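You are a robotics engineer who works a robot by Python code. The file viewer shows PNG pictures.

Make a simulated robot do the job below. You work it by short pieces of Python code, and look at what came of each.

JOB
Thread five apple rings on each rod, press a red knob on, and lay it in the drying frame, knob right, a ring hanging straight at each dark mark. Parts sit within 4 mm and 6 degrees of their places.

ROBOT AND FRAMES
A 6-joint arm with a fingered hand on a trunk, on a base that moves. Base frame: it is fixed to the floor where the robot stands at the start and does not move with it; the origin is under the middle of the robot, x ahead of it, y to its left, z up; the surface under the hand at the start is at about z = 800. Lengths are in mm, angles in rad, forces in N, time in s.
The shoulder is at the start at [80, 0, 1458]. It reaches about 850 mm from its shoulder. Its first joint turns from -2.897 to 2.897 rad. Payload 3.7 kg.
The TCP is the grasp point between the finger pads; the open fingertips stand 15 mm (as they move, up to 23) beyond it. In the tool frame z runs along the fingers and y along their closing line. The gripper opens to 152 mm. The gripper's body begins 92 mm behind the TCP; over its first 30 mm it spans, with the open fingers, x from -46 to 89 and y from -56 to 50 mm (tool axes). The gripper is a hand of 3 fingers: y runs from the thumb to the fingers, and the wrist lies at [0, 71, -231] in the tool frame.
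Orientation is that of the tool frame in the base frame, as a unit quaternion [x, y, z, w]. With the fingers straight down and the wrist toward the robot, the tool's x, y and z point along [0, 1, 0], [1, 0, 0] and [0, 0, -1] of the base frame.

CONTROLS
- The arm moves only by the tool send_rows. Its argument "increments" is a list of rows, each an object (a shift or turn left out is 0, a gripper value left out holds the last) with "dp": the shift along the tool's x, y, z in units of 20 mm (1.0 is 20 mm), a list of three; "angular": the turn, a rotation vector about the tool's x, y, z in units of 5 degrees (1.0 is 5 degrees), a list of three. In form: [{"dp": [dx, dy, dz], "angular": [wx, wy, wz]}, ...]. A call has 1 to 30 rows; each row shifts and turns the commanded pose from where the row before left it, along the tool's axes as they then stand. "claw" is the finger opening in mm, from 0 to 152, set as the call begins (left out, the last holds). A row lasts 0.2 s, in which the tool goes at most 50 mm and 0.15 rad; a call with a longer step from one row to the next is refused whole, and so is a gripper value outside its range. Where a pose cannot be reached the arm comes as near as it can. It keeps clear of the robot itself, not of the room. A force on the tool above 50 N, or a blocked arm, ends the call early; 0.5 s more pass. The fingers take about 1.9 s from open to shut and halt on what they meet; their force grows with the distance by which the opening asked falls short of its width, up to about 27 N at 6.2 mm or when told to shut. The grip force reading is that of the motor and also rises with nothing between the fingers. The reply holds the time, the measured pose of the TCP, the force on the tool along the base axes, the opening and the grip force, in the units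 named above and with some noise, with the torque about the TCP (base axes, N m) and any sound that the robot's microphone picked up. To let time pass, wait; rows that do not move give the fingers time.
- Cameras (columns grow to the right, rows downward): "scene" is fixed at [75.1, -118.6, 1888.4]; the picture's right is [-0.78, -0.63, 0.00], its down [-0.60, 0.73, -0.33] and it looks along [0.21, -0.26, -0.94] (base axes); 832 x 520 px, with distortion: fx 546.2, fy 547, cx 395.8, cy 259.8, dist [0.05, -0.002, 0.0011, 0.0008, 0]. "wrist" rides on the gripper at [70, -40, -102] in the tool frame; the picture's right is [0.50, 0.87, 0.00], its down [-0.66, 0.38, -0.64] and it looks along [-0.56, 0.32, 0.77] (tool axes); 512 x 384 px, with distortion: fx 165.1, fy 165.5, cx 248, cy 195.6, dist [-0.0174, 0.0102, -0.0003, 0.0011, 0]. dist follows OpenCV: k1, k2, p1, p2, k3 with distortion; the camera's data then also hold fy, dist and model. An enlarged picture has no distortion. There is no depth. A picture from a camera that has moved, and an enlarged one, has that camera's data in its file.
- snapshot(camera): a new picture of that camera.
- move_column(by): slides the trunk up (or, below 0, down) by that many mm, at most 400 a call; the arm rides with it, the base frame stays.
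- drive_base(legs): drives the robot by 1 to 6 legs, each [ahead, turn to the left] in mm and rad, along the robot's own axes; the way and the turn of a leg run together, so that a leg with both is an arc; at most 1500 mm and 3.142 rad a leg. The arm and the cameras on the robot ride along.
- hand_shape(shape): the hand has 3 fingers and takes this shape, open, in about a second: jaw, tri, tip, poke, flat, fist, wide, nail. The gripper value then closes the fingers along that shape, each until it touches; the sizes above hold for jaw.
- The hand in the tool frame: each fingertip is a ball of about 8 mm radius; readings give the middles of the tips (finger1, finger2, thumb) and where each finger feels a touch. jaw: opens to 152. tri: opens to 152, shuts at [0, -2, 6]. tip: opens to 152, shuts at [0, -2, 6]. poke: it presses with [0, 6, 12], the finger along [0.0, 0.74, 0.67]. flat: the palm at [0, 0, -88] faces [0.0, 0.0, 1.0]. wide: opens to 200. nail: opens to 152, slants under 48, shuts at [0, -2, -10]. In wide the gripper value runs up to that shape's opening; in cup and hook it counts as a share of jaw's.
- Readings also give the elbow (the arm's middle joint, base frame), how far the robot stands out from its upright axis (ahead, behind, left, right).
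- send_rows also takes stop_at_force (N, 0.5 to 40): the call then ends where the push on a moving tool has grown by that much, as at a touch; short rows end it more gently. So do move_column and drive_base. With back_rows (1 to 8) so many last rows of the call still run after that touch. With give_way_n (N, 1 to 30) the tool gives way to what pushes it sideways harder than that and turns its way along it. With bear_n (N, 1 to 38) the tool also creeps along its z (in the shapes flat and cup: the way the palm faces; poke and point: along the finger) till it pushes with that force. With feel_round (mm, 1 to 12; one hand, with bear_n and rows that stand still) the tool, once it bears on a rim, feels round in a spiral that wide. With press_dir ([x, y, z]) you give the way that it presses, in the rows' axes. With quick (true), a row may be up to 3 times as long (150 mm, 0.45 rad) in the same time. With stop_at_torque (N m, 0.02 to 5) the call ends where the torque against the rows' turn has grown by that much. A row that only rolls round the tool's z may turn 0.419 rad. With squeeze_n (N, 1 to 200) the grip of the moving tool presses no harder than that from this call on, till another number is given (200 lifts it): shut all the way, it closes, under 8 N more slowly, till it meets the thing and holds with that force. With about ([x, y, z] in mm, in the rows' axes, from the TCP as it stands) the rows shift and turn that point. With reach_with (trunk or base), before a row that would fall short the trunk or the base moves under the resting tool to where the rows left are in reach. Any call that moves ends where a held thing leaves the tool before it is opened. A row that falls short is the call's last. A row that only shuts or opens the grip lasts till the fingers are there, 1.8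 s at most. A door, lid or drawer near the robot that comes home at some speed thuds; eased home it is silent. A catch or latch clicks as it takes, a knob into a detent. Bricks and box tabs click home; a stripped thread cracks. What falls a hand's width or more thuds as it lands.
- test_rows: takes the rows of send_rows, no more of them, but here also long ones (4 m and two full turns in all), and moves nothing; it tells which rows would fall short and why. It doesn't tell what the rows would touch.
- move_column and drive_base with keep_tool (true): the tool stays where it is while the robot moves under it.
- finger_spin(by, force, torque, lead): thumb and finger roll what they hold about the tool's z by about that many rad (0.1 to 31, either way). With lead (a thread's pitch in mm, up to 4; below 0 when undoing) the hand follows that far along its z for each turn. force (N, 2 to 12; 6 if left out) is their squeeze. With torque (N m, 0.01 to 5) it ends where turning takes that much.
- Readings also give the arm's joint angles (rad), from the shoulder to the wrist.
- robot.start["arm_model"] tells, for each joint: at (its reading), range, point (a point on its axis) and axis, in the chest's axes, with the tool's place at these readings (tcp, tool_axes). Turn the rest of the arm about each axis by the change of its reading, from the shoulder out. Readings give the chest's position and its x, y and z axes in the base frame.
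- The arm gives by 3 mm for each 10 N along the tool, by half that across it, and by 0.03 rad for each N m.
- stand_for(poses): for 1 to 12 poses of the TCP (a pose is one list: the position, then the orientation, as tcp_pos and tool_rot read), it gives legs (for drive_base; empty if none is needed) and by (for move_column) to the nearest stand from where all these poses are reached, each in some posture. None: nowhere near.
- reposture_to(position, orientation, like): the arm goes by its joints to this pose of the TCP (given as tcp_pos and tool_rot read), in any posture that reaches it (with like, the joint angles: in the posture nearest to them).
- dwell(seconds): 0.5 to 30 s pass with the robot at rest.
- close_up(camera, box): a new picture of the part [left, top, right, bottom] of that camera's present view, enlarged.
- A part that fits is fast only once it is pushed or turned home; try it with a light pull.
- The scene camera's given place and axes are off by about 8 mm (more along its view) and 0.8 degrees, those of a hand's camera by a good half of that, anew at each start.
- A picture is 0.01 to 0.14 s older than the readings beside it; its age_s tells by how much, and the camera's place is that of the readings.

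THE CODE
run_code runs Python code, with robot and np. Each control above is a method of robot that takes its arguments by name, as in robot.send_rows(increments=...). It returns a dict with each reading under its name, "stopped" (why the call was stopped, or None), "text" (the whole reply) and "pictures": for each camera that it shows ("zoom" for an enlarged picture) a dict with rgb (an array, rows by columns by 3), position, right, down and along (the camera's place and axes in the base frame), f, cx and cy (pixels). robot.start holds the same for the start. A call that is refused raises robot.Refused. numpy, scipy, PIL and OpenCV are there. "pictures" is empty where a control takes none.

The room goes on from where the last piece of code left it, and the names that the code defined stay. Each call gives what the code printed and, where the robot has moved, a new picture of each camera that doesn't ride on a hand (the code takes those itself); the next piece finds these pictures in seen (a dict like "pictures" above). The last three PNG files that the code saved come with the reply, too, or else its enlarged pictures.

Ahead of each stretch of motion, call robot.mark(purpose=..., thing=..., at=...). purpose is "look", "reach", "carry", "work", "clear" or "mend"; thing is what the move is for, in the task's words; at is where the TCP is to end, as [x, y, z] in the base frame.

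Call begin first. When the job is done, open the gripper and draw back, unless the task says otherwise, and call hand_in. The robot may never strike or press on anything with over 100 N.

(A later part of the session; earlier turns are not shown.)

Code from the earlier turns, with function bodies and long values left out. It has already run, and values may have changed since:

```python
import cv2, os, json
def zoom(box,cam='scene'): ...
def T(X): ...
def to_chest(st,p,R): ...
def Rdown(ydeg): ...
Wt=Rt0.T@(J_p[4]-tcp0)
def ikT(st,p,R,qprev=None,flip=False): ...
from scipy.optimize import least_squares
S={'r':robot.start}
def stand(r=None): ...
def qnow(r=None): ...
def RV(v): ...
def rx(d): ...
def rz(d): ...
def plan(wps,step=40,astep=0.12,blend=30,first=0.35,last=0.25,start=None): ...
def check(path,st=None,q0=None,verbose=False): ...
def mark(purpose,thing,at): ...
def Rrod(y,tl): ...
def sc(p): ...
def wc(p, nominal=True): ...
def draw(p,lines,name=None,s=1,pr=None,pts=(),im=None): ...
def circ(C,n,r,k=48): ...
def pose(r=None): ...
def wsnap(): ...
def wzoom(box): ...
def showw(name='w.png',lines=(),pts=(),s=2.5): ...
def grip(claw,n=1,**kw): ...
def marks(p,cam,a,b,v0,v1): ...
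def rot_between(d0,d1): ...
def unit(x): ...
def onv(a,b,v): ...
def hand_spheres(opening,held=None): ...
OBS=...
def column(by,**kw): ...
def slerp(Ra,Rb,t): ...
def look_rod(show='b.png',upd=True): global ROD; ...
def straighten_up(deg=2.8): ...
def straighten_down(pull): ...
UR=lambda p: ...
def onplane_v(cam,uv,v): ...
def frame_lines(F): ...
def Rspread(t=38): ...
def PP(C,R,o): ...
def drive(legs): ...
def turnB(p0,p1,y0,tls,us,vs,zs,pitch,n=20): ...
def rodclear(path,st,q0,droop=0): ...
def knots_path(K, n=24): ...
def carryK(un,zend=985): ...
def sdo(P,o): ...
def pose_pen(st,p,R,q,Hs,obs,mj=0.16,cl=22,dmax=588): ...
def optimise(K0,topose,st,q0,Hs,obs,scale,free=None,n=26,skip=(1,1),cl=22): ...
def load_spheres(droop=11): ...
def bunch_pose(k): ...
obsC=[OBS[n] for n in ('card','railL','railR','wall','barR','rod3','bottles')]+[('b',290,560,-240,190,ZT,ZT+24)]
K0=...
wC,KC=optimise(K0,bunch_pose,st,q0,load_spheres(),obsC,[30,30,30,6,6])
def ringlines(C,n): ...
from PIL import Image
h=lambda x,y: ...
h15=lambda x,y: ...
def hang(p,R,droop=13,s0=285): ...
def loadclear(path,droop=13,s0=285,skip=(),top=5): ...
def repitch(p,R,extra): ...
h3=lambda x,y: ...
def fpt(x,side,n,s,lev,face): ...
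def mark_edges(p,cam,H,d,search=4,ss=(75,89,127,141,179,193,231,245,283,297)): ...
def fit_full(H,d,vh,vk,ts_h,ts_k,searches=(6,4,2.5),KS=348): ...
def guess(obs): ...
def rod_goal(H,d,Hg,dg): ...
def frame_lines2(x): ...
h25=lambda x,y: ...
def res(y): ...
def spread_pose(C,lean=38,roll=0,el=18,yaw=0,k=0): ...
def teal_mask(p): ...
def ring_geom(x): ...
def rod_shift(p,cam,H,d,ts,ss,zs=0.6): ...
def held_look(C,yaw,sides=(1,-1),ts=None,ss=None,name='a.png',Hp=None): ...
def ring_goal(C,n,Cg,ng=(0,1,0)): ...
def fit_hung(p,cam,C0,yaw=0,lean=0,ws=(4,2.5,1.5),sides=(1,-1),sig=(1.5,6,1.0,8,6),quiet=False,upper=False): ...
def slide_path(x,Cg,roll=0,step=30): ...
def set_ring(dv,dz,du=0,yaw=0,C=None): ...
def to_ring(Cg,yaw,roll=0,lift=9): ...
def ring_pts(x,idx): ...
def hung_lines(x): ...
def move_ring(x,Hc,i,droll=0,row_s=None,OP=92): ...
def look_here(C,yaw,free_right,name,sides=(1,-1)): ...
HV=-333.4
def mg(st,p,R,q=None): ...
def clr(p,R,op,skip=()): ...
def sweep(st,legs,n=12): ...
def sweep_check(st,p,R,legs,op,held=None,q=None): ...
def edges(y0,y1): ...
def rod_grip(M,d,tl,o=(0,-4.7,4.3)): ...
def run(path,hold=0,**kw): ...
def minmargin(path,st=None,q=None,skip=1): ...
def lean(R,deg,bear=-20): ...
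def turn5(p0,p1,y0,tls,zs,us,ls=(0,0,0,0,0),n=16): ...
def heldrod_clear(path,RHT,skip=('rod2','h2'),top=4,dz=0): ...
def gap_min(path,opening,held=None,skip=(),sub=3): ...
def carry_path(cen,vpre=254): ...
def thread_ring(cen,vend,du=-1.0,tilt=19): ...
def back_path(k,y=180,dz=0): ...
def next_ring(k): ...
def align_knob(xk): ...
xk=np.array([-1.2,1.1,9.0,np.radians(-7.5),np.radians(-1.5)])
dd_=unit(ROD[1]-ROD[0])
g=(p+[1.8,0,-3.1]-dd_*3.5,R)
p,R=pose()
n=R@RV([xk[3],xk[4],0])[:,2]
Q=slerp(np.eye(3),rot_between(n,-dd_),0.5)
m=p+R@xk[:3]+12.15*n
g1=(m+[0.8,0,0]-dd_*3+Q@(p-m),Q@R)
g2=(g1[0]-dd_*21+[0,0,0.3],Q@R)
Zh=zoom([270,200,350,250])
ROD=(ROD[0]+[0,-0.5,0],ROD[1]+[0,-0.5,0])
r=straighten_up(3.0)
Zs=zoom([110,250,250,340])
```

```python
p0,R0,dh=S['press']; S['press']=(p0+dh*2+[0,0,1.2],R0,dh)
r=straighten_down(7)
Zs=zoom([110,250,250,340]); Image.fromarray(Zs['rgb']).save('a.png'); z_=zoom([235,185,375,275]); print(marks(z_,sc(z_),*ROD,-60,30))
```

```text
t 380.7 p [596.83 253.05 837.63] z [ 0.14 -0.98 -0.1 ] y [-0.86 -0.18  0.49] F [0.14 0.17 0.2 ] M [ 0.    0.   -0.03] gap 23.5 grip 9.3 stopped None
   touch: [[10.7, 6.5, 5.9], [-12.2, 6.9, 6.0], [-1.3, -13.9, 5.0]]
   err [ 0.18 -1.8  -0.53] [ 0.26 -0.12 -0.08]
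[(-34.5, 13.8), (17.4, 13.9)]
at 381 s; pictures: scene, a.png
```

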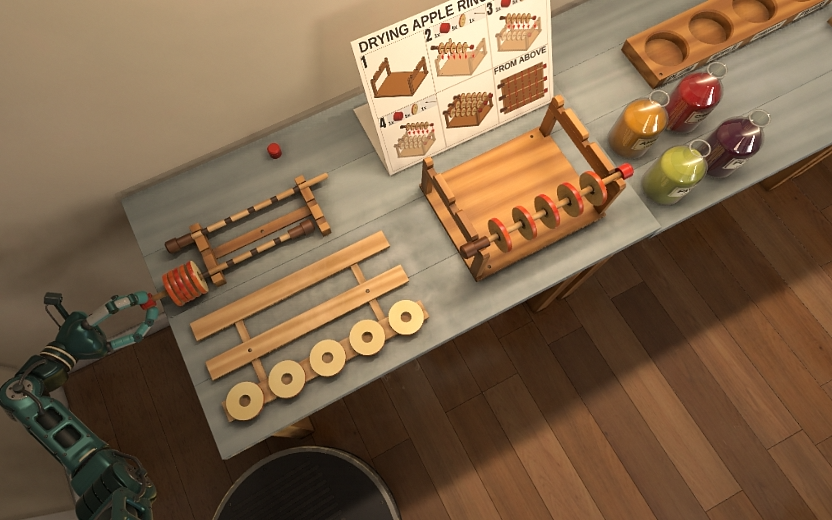

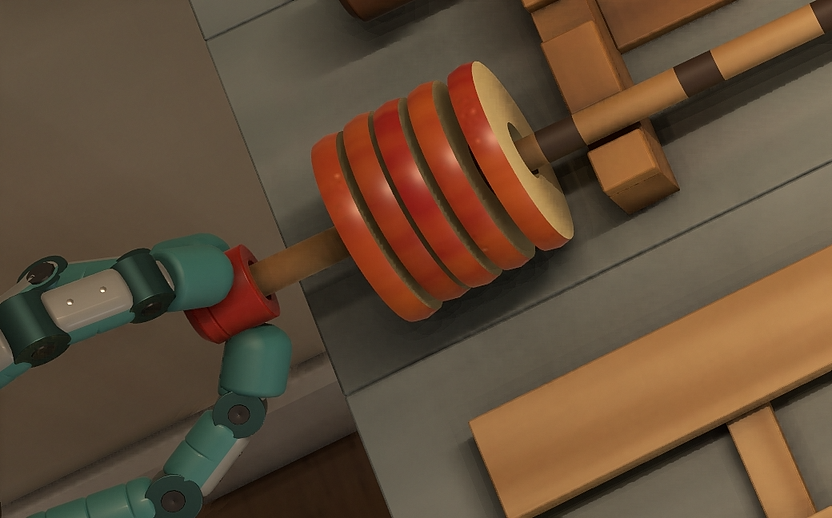

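```python
ROD=(np.array([603.5,-116.4,814.8]),np.array([596.0,246.8,837.8])); OBS['work']=('c',*ROD,6); OBS['wk']=('c',onv(*ROD,231),onv(*ROD,255),14)
for i in range(5): OBS.pop(f'w{i}',None)
OBS['bunch']=('c',[598,133,835.8],[597,195,835.8],35)
st=stand(); print(np.round(st,2))
def legs_to(st,goal,r1=58.6,r3=160):
    def f(x):
        e=sweep(st,[(-x[0],-90-np.degrees(st[2])),(x[1],0),(r3*np.radians(90+goal[2]),90+goal[2])])[-1]; return [e[0]-goal[0],e[1]-goal[1]]
    x=least_squares(f,[92,400]).x; return [(-x[0],-90-np.degrees(st[2])),(x[1],0),(r3*np.radians(90+goal[2]),90+goal[2])]
legsAB=legs_to(st,(128,-205,0)); print(np.round(legsAB,1))
stH=(*st[:3],1416); Q0=rz(np.degrees(st[2]))
for rel,tl in (((430,250,1030),40),((400,300,1030),45),((440,320,1020),42),((400,330,1010),45),((420,350,1025),45)):
    p_=np.array([st[0],st[1],0])+Q0@rel; R_=Q0@Rrod(0,tl); print(rel,tl,mg(stH,p_,R_),np.degrees(ikT(stH,p_,R_)).round()); sweep_check(stH,p_,R_,legsAB,84)
stB=(128,-205,0,1416)
for tl in (20,24,28):
    R_=Rrod(1.2,tl); p_=np.array([597.5,164,835.8])-R_@[0,20,29.5]; print(tl,p_.round(1),mg(stB,p_,R_),mg(stB,p_+[0,0,60],R_),clr(p_,R_,84,('bunch','work')),clr(p_,R_,84))
```

```text
[  15.67  279.11    0.05 1222.  ]
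[[-73.8 -92.8]
 [369.5   0. ]
 [251.3  90. ]]
(430, 250, 1030) 40 -0.3 [ -44.   18.  114.    0. -132.   44.]
  sweep [('F0r0', (43, 27)), ('hF0', (45, 27)), ('railL', (48, 27)), ('rodF0', (53, 27))] legs 30 end [ 128. -205.] 0.0
(400, 300, 1030) 45 -0.2 [ -55.   18.  111.   -5. -127.   52.]
  sweep [('hF0', (42, 26)), ('railL', (45, 26)), ('F0r0', (47, 25)), ('rodF0', (51, 26))] legs 30 end [ 128. -205.] 0.0
(440, 320, 1020) 42 -0.14 [ -51.   25.   99.   -2. -123.   50.]
  sweep [('F0r0', (24, 26)), ('railL', (37, 27)), ('hF0', (37, 26)), ('F0r1', (39, 25))] legs 30 end [ 128. -205.] 0.0
(400, 330, 1010) 45 -0.1 [ -58.   20.  103.   -5. -121.   55.]
  sweep [('F0r0', (21, 25)), ('railL', (25, 26)), ('hF0', (25, 26)), ('rodF0', (34, 26))] legs 30 end [ 128. -205.] 0.0
(420, 350, 1025) 45 -0.1 [ -57.   26.   98.   -5. -121.   54.]
  sweep [('F0r0', (21, 25)), ('hF0', (39, 25)), ('railL', (40, 26)), ('rodF0', (45, 25))] legs 30 end [ 128. -205.] 0.0
20 [568.6 163.4 856.7] 0.42 0.12 (11, 'slat2') (3, 'bunch')
24 [567.2 163.4 854.6] 0.41 0.14 (5, 'slat2') (3, 'bunch')
28 [566.  163.3 852.5] 0.43 0.17 (0, 'slat2') (0, 'slat2')
at 381 s; pictures: none, as the robot has not moved
```

```python
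p,R=pose(); dh=S['press'][2]
ptrA=np.array([st[0],st[1],0])+Q0@[440,0,1015]; RtrA=Q0@Rrod(215,-8)
print(mg(stH,ptrA,RtrA)); sweep_check(stH,ptrA,RtrA,legsAB,42)
# at A: back off the knob, turn the hand down, then the trunk lifts it by 194
pA=ptrA-[0,0,1416-st[3]]
for zz in (821,870,890):
    pA2=np.r_[ptrA[:2],zz]
    path=plan([(p+dh*34,R),(np.array([545,300,(zz+860)/2]),slerp(R,RtrA,0.45)),(pA2,RtrA)],blend=25,step=42,astep=0.135); print(zz,len(path),round(minmargin(path),2),gap_min(path[3:],42))
Rb=Rrod(1.2,22); pb=np.array([597.5,164,835.8])-Rb@[0,20,29.5]; phb=pb-Rb[:,2]*52
ptrB=np.array([128+440,-205,1015.]); RtrB=Rrod(215,-8); qB=ikT(stB,ptrB,RtrB); print(np.degrees(qB).round())
for l1 in (0,10,20):
    wp=[(ptrB*0.65+phb*0.35+[20,0,-15],lean(Rdown(265),8+l1,10)),(ptrB*0.3+phb*0.7+[15,0,-10],lean(Rdown(318),16+l1,20)),(phb,Rb)]
    path=plan(wp,start=(ptrB,RtrB),blend=40,step=42,astep=0.135); print(l1,len(path),round(minmargin(path,stB,qB),2),gap_min(path,84))
```

```text
0.34
  sweep [('F0r0', (43, 31)), ('F0r1', (43, 31)), ('railL', (62, 32)), ('F0r2', (62, 30))] legs 30 end [ 128. -205.] 0.0
821 16 0.32 (17.4, 'wk', 0)
870 16 0.17 (20.9, 'wk', 0)
890 16 0.11 (22.6, 'wk', 0)
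[ 12.   6. 128.  33. -95. 148.]
0 23 0.11 (32.5, 'bunch', 21)
10 23 0.13 (32.8, 'bunch', 20)
20 24 0.14 (33.0, 'bunch', 22)
at 381 s; pictures: none, as the robot has not moved
```

```python
mark('clear','red knob on the second rod',p+dh*34); grip(42)
r=run(plan([(p+dh*34,R)],step=16,first=0.5,last=0.6))
mark('reach','second rod with its rings',pb); r=column(194)
p,R=pose(); path=plan([(np.array([535,305,1028]),slerp(R,RtrA,0.45)),(ptrA,RtrA)],blend=25,step=42,astep=0.135); assert minmargin(path)>0.05
r=run(path)
Zs=zoom([130,250,250,325]); cs=sc(Zs); Image.fromarray(Zs['rgb']).resize((1500,int(1500*Zs['rgb'].shape[0]/832)),Image.LANCZOS).save('a.png'); look_rod()
legsAB=legs_to(stand(),(128,-205,0)); sweep_check(stand(),*pose(),legsAB,42,q=qnow())
```

```text
t 382.0 p [596.89 252.73 837.6 ] z [ 0.15 -0.98 -0.1 ] y [-0.86 -0.18  0.49] F [-0.28  0.64  0.8 ] M [0.02 0.01 0.01] gap 41.6 grip 0.0 stopped None
   mean force: [-0.04, 0.02, 0.16]
   tips [[25.5, 14.0, 6.2], [-25.0, 14.3, 6.0], [-0.8, -29.3, 6.4]]
t 383.2 p [596.03 286.64 837.58] z [ 0.15 -0.98 -0.1 ] y [-0.85 -0.18  0.49] F [-0.5  -0.11 -0.1 ] M [-0.02  0.    0.02] gap 41.7 grip 0.1 stopped None
   err [-0.6  -1.14 -0.16] [-0.07  0.    0.05]
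t 385.9 p [ 596.34  286.12 1031.57] z [ 0.14 -0.98 -0.1 ] y [-0.86 -0.18  0.49] F [-0.07  0.41  0.5 ] M [ 0.   -0.01 -0.04] gap 41.7 grip 0.0 stopped None
   stand [  15.45  279.13    0.05 1417.8 ]
t 389.1 p [ 454.89  300.75 1014.91] z [ 0.11  0.08 -0.99] y [-0.78 -0.6  -0.14] F [-0.36  0.83 -0.8 ] M [-0.02  0.02 -0.02] gap 41.7 grip 0.1 stopped None
   err [-0.78  1.41 -0.25] [ 0.01 -0.18 -0.22]
  rod [ 603.03 -116.4   814.8 ] [597.63 246.8  837.8 ] shift [-0.47  1.63] [143, 111] inl 0.94 marks [(-34.5, 13.9), (17.4, 13.9)]
  sweep [('F0r0', (42, 31)), ('F0r1', (43, 31)), ('railL', (61, 32)), ('hF0', (63, 31))] legs 30 end [ 128. -205.] 0.0
at 389 s; pictures: scene, a.png, b.png
```

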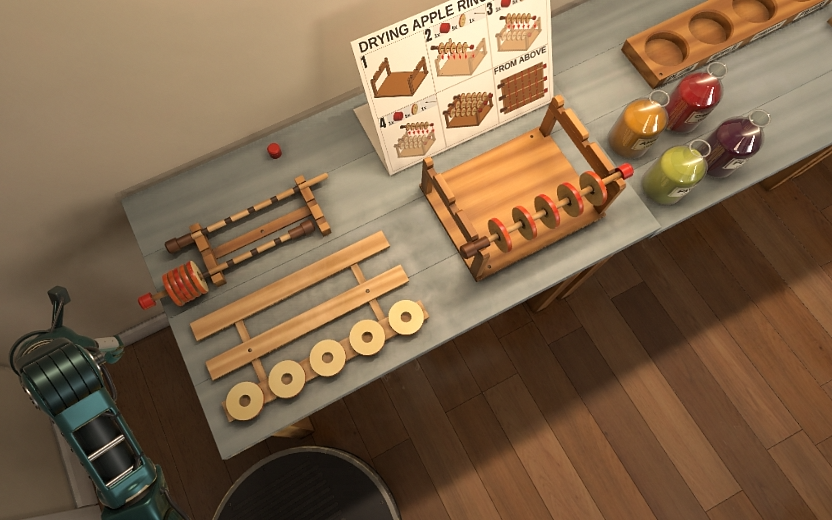

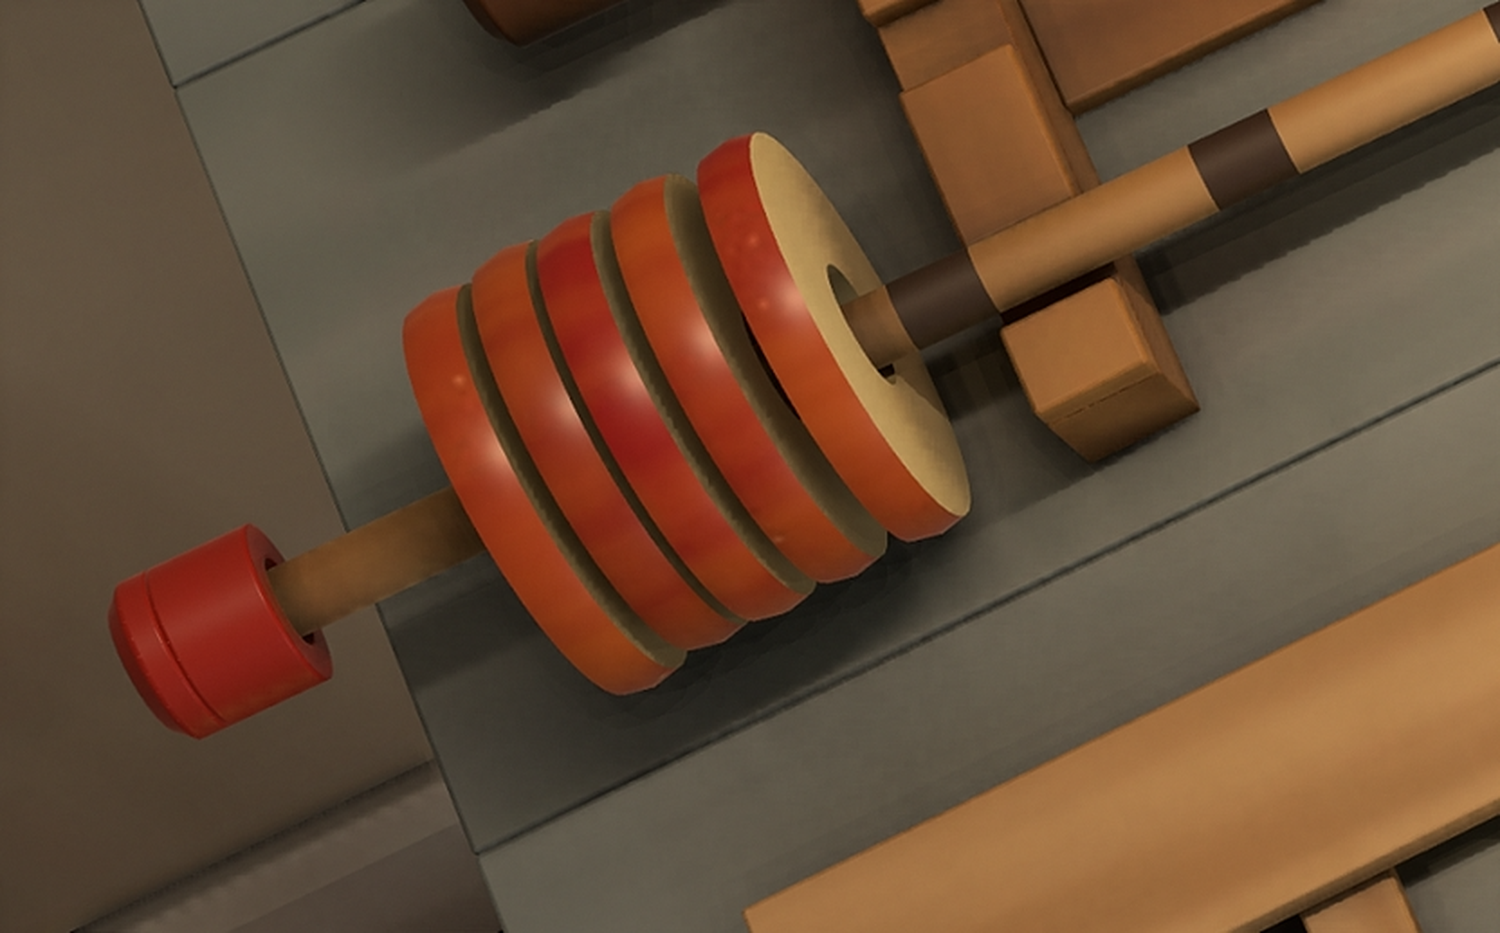

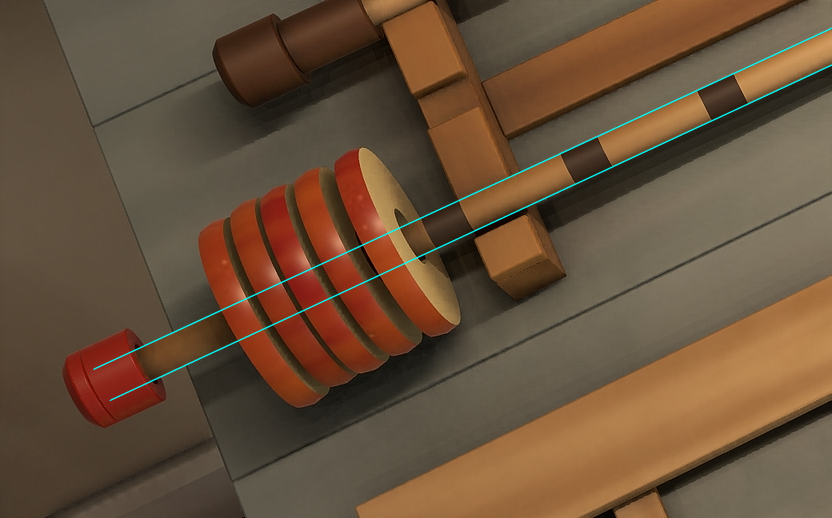

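```python
xi=fit_hung(Zs,cs,[599,143,835.8],yaw=0,lean=-5,sig=(4,6,0.3,8,8),ws=(6,3,1.5),sides=(-1,)); xo=fit_hung(Zs,cs,[597,192,835.8],sig=(4,6,0.3,8,3),ws=(6,3,1.5),sides=(1,-1),upper=True)
draw(Zs,hung_lines(xi)+hung_lines(xo)+[circ(onv(*ROD,ROD[0][1]+347.3),ROD[1]-ROD[0],14)],'a.png',1.6)
mark('reach','second rod with its rings',pb)
r=drive(legsAB)
```

```text
ring [600.  142.6 835.8] yaw 3.4 lean -7.9 n 79 inl 0.57
  ring [596.6 188.2 835.8] yaw -0.6 lean -0.0 n 82 inl 1.0
t 399.8 p [ 536.38 -247.5  1014.  ] z [ 0.12  0.07 -0.99] y [-0.84 -0.52 -0.14] F [ 0.04 -0.09 -0.6 ] M [0.01 0.02 0.01] gap 41.7 grip 0.0 stopped None
   cut short: leg 3
   stand [  97.  -220.7] -3.7 1416.0999999999997
at 400 s; pictures: scene, a.png
```

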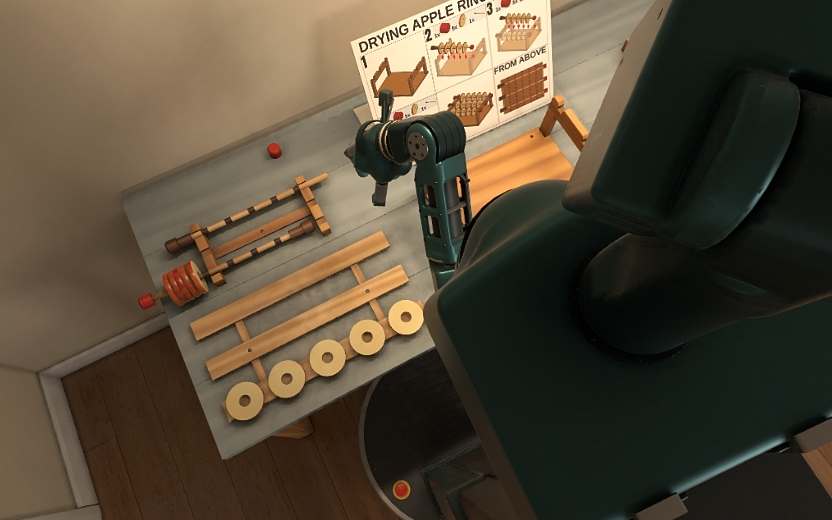

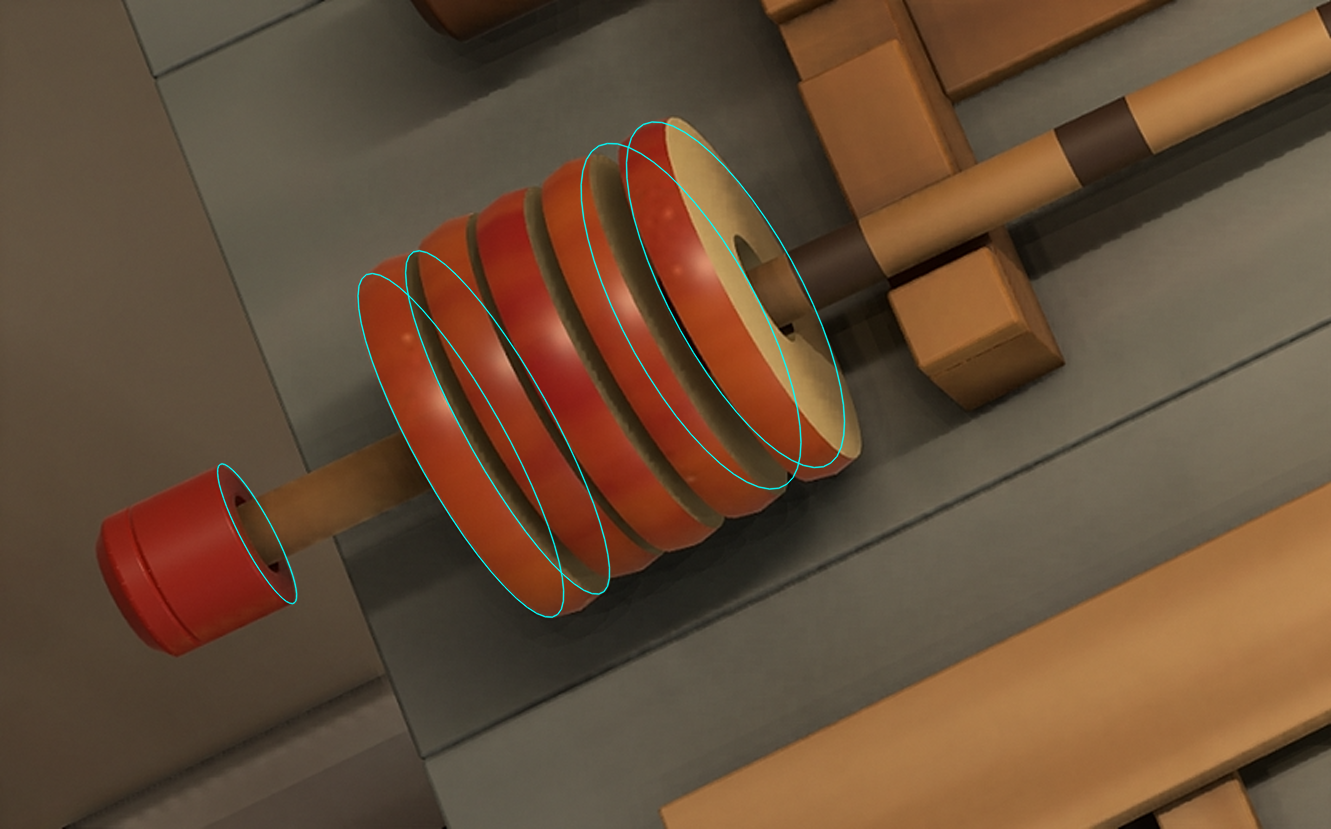

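```python
xi=fit_hung(Zs,cs,[600,138.5,835.8],yaw=0,lean=-6,sig=(4,6,0.3,8,8),ws=(3,2,1.5),sides=(-1,)); draw(Zs,hung_lines(xi),'a.png',1.2)
st=stand()
def dist(st_,p_,R_):
    pc,Rc=to_chest(st_,p_,R_); return round(np.linalg.norm(pc+Rc@Wt-[80,0.3,0.1]))
BC=np.array([0,17.5,29.5])
for zc in (1416,1390,1365,1340):
    st_=(*st[:3],zc); out=[]
    for tl in (22,26,30):
        R_=Rrod(1.0,tl); p_=np.array([598.5,164.5,835.8])-R_@[0,20,29.5]; out.append((tl,dist(st_,p_,R_),mg(st_,p_,R_),mg(st_,p_+[0,0,60],R_)))
    pl=[]
    for tl in (-3,5,15):
        R_=rz(-180)@rx(-11)@Rrod(0,tl); p_=np.array([456.6,-620,925])-R_@BC; pl.append((tl,dist(st_,p_,R_),mg(st_,p_,R_),mg(st_,p_+[0,0,50],R_)))
    sp_=[mg(st_,*spread_pose([457,v_,920],roll=10,k=-1)) for v_ in (-640,-415)]
    print(zc,out,pl,sp_,dist(st_,*spread_pose([457,-640,920],roll=10,k=-1)))
```

```text
ring [598.8 138.  835.8] yaw -0.7 lean -0.1 n 84 inl 1.0
1416 [(22, 626, None, 0.33), (26, 617, None, 0.31), (30, 610, None, 0.33)] [(-3, 547, 0.46, 0.34), (5, 560, 0.45, 0.31), (15, 582, 0.48, 0.31)] [0.55, 0.44] 481
1390 [(22, 613, None, 0.2), (26, 604, 0.4, 0.2), (30, 596, 0.51, 0.22)] [(-3, 536, 0.39, 0.28), (5, 550, 0.38, 0.25), (15, 572, 0.39, 0.24)] [0.46, 0.34] 468
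1365 [(22, 601, 0.39, 0.1), (26, 592, 0.36, 0.11), (30, 584, 0.37, 0.13)] [(-3, 527, 0.33, 0.22), (5, 541, 0.31, 0.19), (15, 564, 0.31, 0.17)] [0.37, 0.24] 456
1340 [(22, 591, 0.24, 0.01), (26, 581, 0.24, 0.02), (30, 573, 0.26, 0.04)] [(-3, 518, 0.28, 0.17), (5, 533, 0.25, 0.13), (15, 556, 0.24, 0.11)] [0.29, 0.14] 446
at 400 s; pictures: a.png
```

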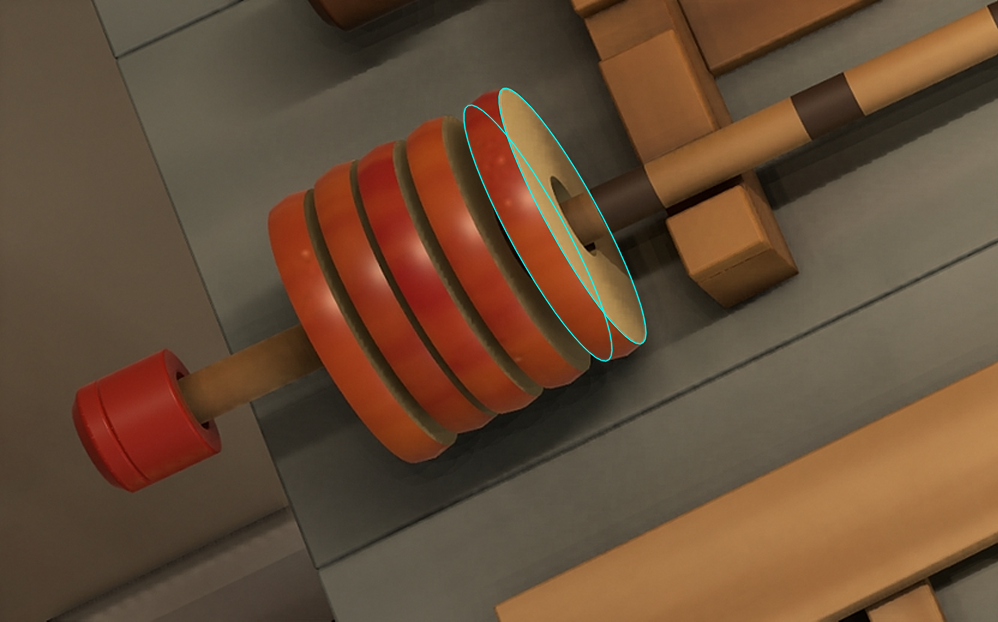

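```python
print(K0,np.round(KC[[0,6,13,20,26]],1),len(obsC))
def bunch_pose(k):
    R=rz(k[3])@rx(-11)@Rrod(0,k[4]); return k[:3]-R@BC,R
def load_spheres(droop=13):
    Hs=[[t,BC[1],BC[2]+(-t)*np.tan(np.radians(droop)),16] for t in np.linspace(-283,90,16)]+[[t,BC[1],BC[2],36] for t in (-10,10)]
    return np.vstack([hand_spheres(50),Hs])
OBS['rowF0']=('c',[369,HV-77,920],[369,HV-295,920],35)
for i in range(5): OBS.pop(f'F0r{i}',None)
stP=(*st[:3],1380)
def colbox(st_): return ('b',st_[0]-190,st_[0]+25,st_[1]-110,st_[1]+110,300,1400)
obsC=[OBS[n] for n in ('table','barL','barR','wall','card','card2','card3','railL','railR','rod3','h3','rowF0','hF0','knobF0','bottles')]+[colbox(st)]
K0=np.array([KC[i] for i in (0,6,13,20,26)]); K0[0]=[597,163,893,1,36]; K0[-1]=[456.6,-617,976,-180,0]; K0[-2][0]+=20; K0[1:-1,2]+=12
qs=ikT(stP,*bunch_pose(K0[0])); print(np.degrees(qs).round())
wC,KC2=optimise(K0,bunch_pose,stP,qs,load_spheres(),obsC,[30,30,30,6,6])
path=plan(wC[1:],start=wC[0],blend=25,step=36,astep=0.11); check(path,stP,qs); print(KC2[::3].round())
```

```text
[[np.float64(594.6), np.float64(162.0), np.float64(900.8), np.float64(2.4033447459187323), 36], [560, 120, 915, -40, 42], [560, 30, 925, -90, 25], [580, -100, 945, -138, 5], [545, -270, 985, -168, -5], [450, -450, 995, -180, -5], [370, -606, 985, -180, -3]] [[ 594.6  162.   900.8    2.4   36. ]
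 [ 572.1   66.1  925.1  -62.    27.1]
 [ 545.  -110.6  972.5 -131.2    7.2]
 [ 512.  -384.8  989.8 -178.7  -11. ]
 [ 370.  -606.   985.  -180.    -3. ]] 8
[ -58.   46.   43.   -3. -100.   54.]
  cost 5.2
rows 40 margin 0.16 at (34, [45, 25, 109, 44, -106, 152]) elbow z 1069 min elbow bend 0.74 max dq 0.12 end q [  59.   40.   77.   41. -102.  135.]
[[ 597.  163.  893.    1.   36.]
 [ 587.   95.  902.  -29.   33.]
 [ 580.   30.  912.  -59.   28.]
 [ 576.  -31.  925.  -89.   20.]
 [ 572.  -99.  944. -117.   11.]
 [ 561. -189.  968. -141.    2.]
 [ 542. -299.  990. -159.   -4.]
 [ 514. -417.  996. -170.   -6.]
 [ 481. -537.  987. -177.   -3.]]
at 400 s; pictures: none, as the robot has not moved
```

```python
CB=np.array([597.8,163.1,835.8]); OBS['bunch']=('c',[598.8,133.5,835.8],[596.6,192.7,835.8],35)
Rb=Rrod(1.0,25); pb=CB-Rb@[0,20,29.5]; phb=pb-Rb[:,2]*34+[0,0,6]
print(clr(pb,Rb,84,('bunch','work')),clr(pb,Rb,84),clr(phb,Rb,84),mg(stP,pb,Rb),dist(stP,pb,Rb),mg(stP,phb,Rb))
p,R=pose(); best=None; tgt=phb+[0,0,36]
for l1 in (0,10,20):
    wp=[(p*0.65+tgt*0.35+[20,0,-12],lean(Rdown(265),8+l1,10)),(p*0.3+tgt*0.7+[15,0,-8],lean(Rdown(318),16+l1,20)),(tgt,Rb)]
    path=plan(wp,blend=40,step=42,astep=0.135); mm=minmargin(path); print(l1,len(path),round(mm,2),gap_min(path,84))
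    if best is None or min(mm,0.15)-0.01*len(path)>best[0]: best=(min(mm,0.15)-0.01*len(path),mm,path)
assert best[1]>0.08
mark('reach','second rod with its rings',pb); r=run(best[2],claw=84.); assert not r['stopped']
r=column(-36)
wz=wzoom([170,70,370,220]); cw=wc(wz)
xo2=fit_hung(wz,cw,xo[:3],sig=(4,6,0.3,8,3),ws=(5,3,1.5),sides=(1,)); draw(wz,hung_lines(xo2)+hung_lines(xi),'a.png',2.5)
```

```text
(4, 'slat2') (4, 'bunch') (22, 'bunch') 0.44 600 0.2
0 24 0.12 (54.9, 'bunch', 21)
10 24 0.16 (55.1, 'bunch', 22)
20 24 0.18 (55.1, 'bunch', 22)
t 404.8 p [552.57 161.57 926.48] z [ 0.43  0.   -0.9 ] y [0.9  0.02 0.43] F [ 0.39 -0.16  0.  ] M [-0.    0.01 -0.02] gap 83.7 grip 0.1 stopped None
   err [-0.55 -1.48 -0.84] [-0.22 -0.28  0.03]
t 405.6 p [552.62 161.83 890.65] z [ 0.43  0.01 -0.91] y [0.9  0.02 0.43] F [-0.51 -0.33  0.  ] M [0.01 0.   0.  ] gap 83.7 grip 0.0 stopped None
   stand [  97.63 -220.35   -0.06 1380.3 ]
  ring [597.2 188.5 835.8] yaw -0.8 lean -0.1 n 65 inl 0.94
at 406 s; pictures: scene, a.png
```

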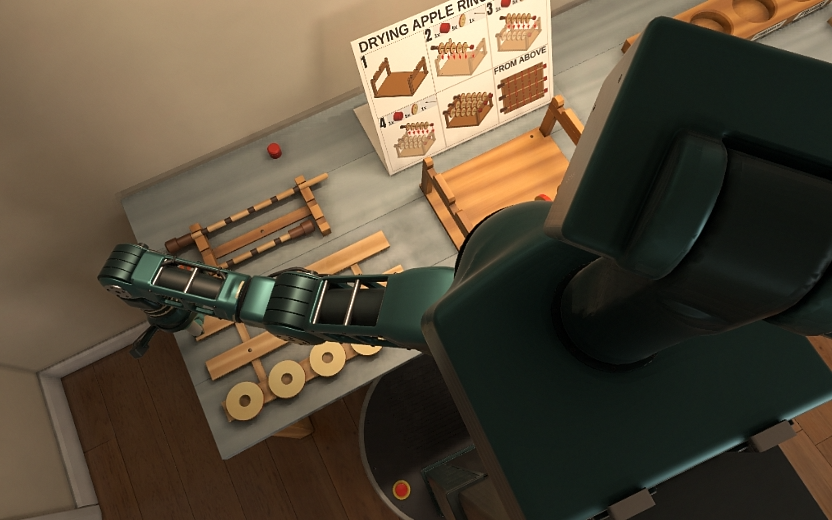

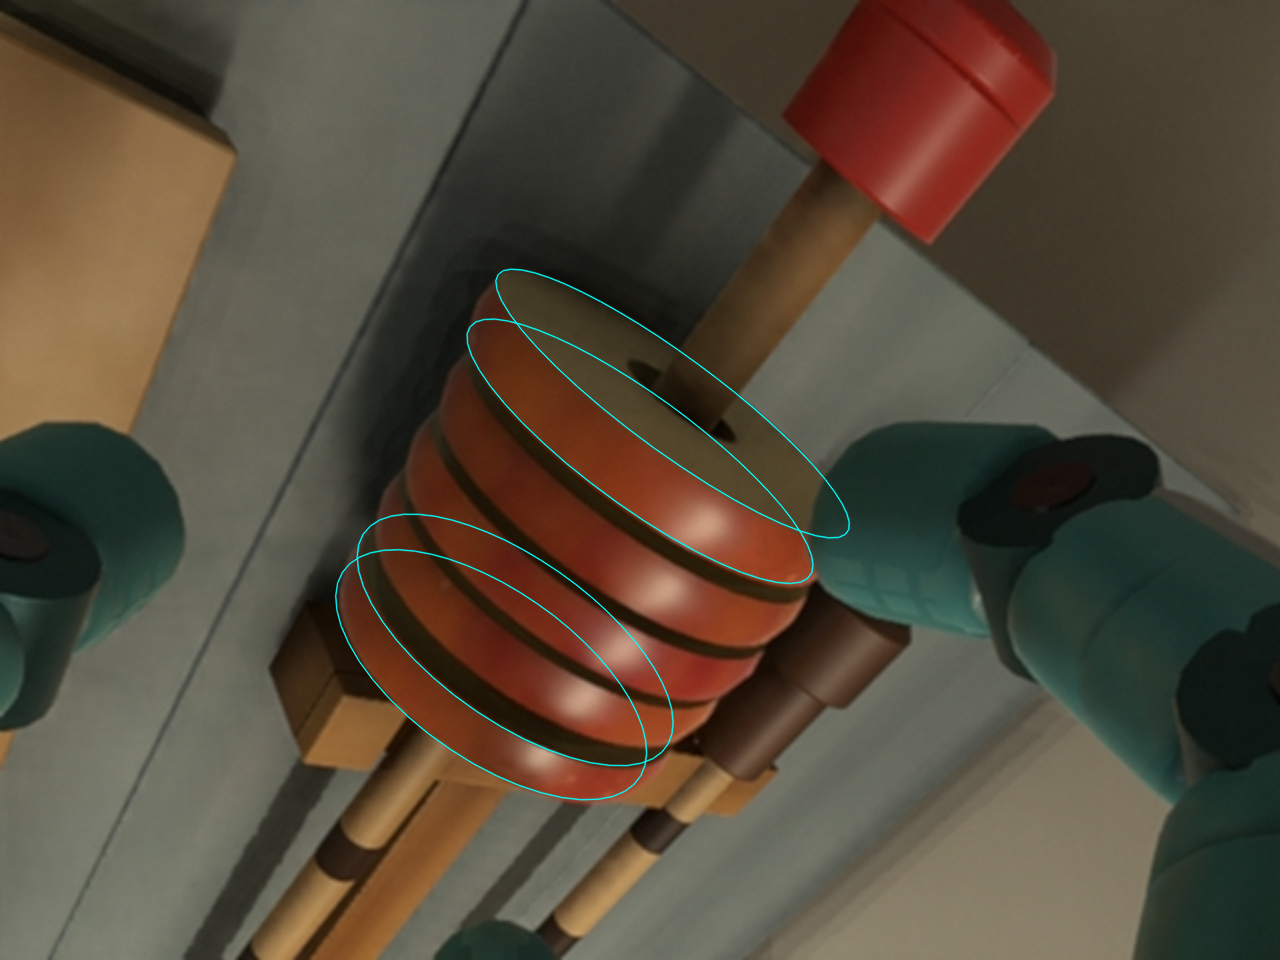

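```python
pb=CB+[0.4,0.2,0]-Rb@[0,20.5,29.5]
path=plan([(pb,Rb)],step=14,first=0.6,last=0.25); print(gap_min(path,84),minmargin(path))
r=run(path,stop_at_force=4); assert not r['stopped']
r=grip(48,squeeze_n=5); print(r['touch'])
wz=wzoom([170,90,370,240]); cw=wc(wz)
xo2=fit_hung(wz,cw,[597,181.5,835.8],sig=(4,6,1,8,6),ws=(5,3,1.5),sides=(1,)); draw(wz,hung_lines(xo2),'a.png',2.5); p,R=pose(); print(R.T@(xo2[:3]-p))
```

```text
(3.9, 'bunch', 4) 0.23618814426131274
t 407.6 p [567.18 162.75 853.84] z [ 0.42  0.01 -0.91] y [0.91 0.02 0.42] F [-0.05  0.63 -0.1 ] M [ 0.   -0.01  0.03] gap 83.7 grip 0.0 stopped None
   err [ 0.07 -0.02 -0.1 ] [ 0.07  0.22 -0.  ]
t 409.7 p [567.09 162.8  853.93] z [ 0.42  0.01 -0.91] y [0.91 0.02 0.42] F [-0.67  0.8   0.4 ] M [-0.01  0.01 -0.02] gap 47.9 grip 0.0 stopped None
   mean force: [0.2, -0.16, 0.23] | touch: [[23.1, 16.5, 7.1], [-21.9, 17.5, 6.1], -]
   tips [[29.1, 16.8, 6.6], [-29.2, 17.4, 7.3], [-0.7, -32.2, 6.5]]
[[23.1, 16.5, 7.1], [-21.9, 17.5, 6.1], None]
  ring [595.  182.4 836.3] yaw -1.1 lean -0.4 n 55 inl 0.97
[19.08 18.19 27.89]
at 410 s; pictures: scene, a.png
```

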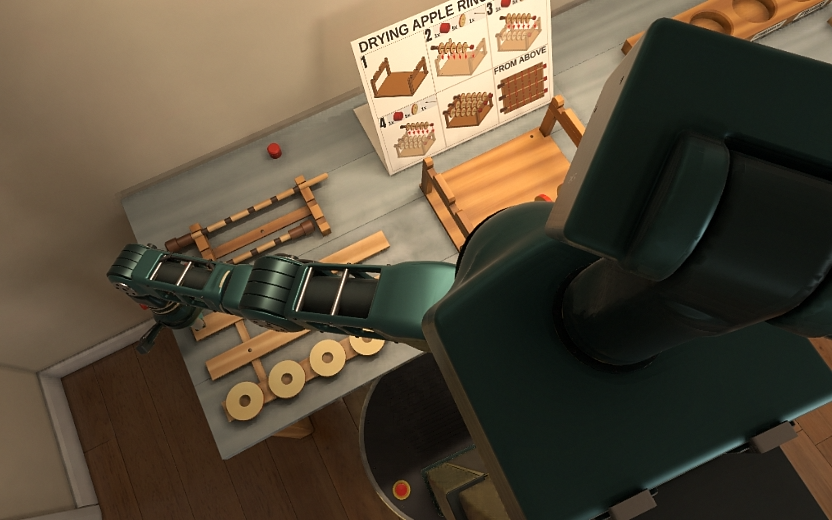

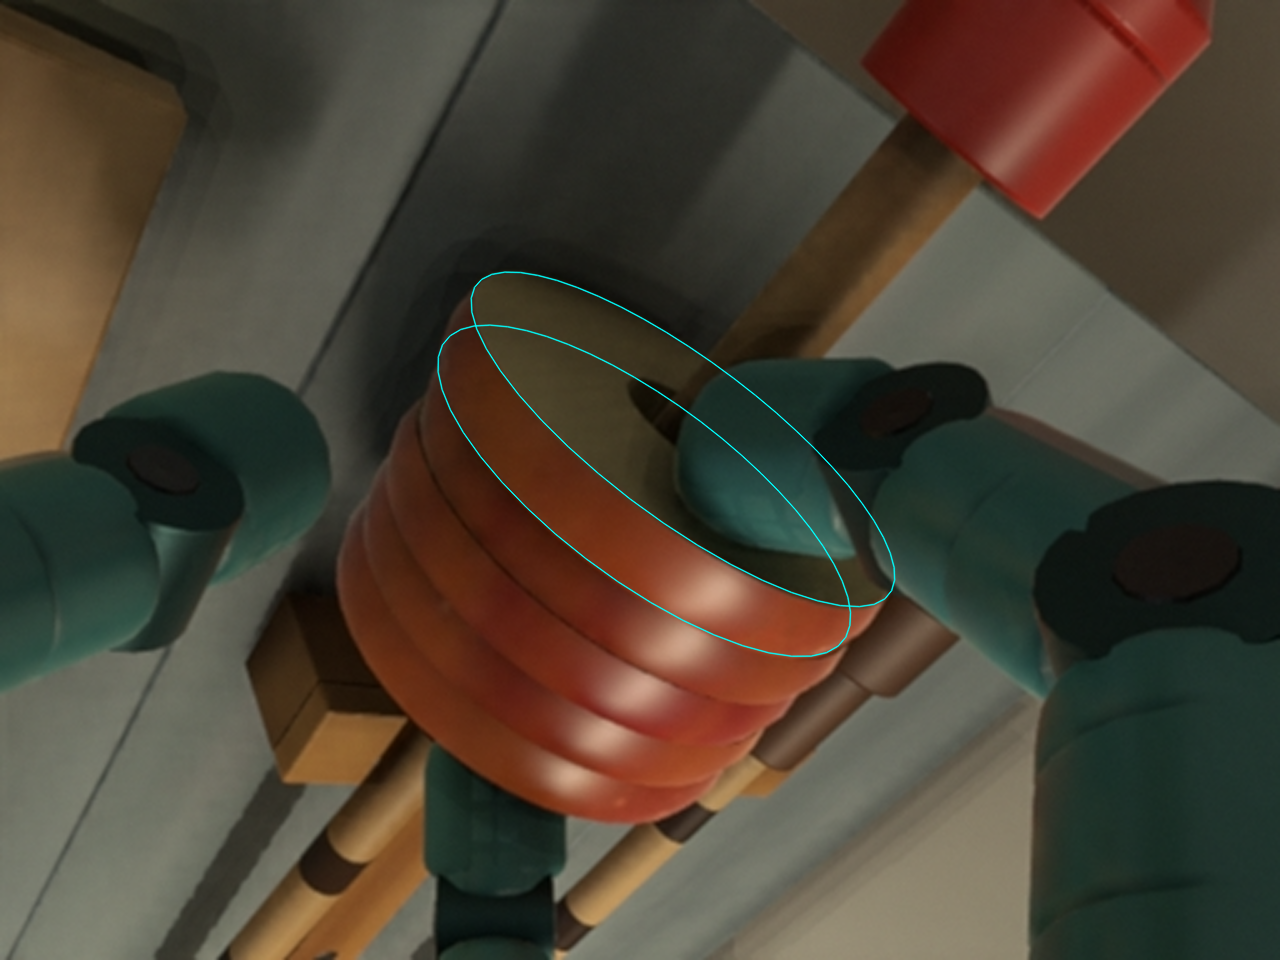

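```python
r=grip(38,squeeze_n=10.5); print(r['touch'],T(r['mean force']))
if np.linalg.norm(r['mean force'])<2.5 and r['grasp_force']>7:
    p,R=pose(); c0=p+R@BC
    p1,R1=bunch_pose(np.r_[597,163,897,1,34])
    path=plan([(p+[0,0,14],R),(p1,R1)],step=16,astep=0.07,blend=8,first=0.25,last=0.5); assert minmargin(path)>0.08
    mark('carry','second rod with its rings to the drying frame',wC[-1][0]); r=run(path,hold=2,stop_at_force=8); print(r['fingertips'])
    wL=wzoom([150,185,250,260]); wk=wzoom([250,60,380,158]); draw(wL,[],'a.png',2); showw(s=2.5)
```

```text
t 411.2 p [567.03 162.87 854.16] z [ 0.42  0.01 -0.91] y [0.91 0.01 0.42] F [-0.45  0.03  2.  ] M [ 0.04 -0.05  0.  ] gap 38.1 grip 0.1 stopped None
   mean force: [-0.59, 0.45, 1.83] | touch: [[23.3, 16.3, 7.7], [-20.8, 14.7, 9.5], -]
   tips [[26.0, 14.9, 6.2], [-24.7, 14.4, 6.0], [0.4, -20.1, 2.7]]
[[23.3, 16.3, 7.7], [-20.8, 14.7, 9.5], None] [-0.72  0.18  1.83]
at 411 s; pictures: scene
```

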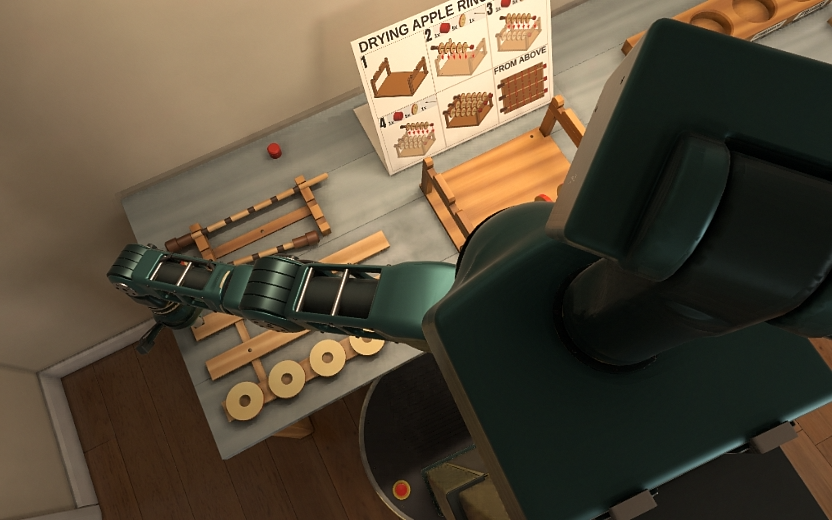

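```python
S['w']=wsnap(); showw(s=2.5); wz=wzoom([170,90,370,240]); draw(wz,[],'a.png',2.5); z=zoom([150,155,370,292]); draw(z,[],'b.png',1.6); print(r['text'])
```

```text
clock: 411.2
tcp_pos: [586.3, -74.7, 854.9]
tool_rot: [0.811, 0.544, 0.121, 0.177]
ft_force: [-0.4, 0.2, 2.0]
mean force: [-0.59, 0.45, 1.83]
wrist_torque: [0.02, -0.06, 0.0]
finger_gap: 38.1
grasp_force: 0.1
shape: jaw
fingertips: [[26.0, 14.9, 6.2], [-24.7, 14.4, 6.0], [0.4, -20.1, 2.7]]
touch: [[23.3, 16.3, 7.7], [-20.8, 14.7, 9.5], -]
joint angles: [-0.89, 0.845, 0.0, 0.517, 0.192, -1.546, 0.785]
elbow: [327.1, -164.4, 1178.8]
joints allow a turn about the tool's z of: [2.094, -0.175]
trunk travel left (down, up): [-741.0, 99.0]
robot x, y, heading: [1.2, -239.4, -0.473]
stands out: [478.0, 268.0, 501.0, 304.0]
chest position: [2.0, -240.4, 1382.1]
chest axes: [[0.8913, -0.4535, 0.0003], [0.4535, 0.8913, 0.0], [-0.0002, 0.0001, 1.0]]
at 411 s; pictures: w.png, a.png, b.png
```

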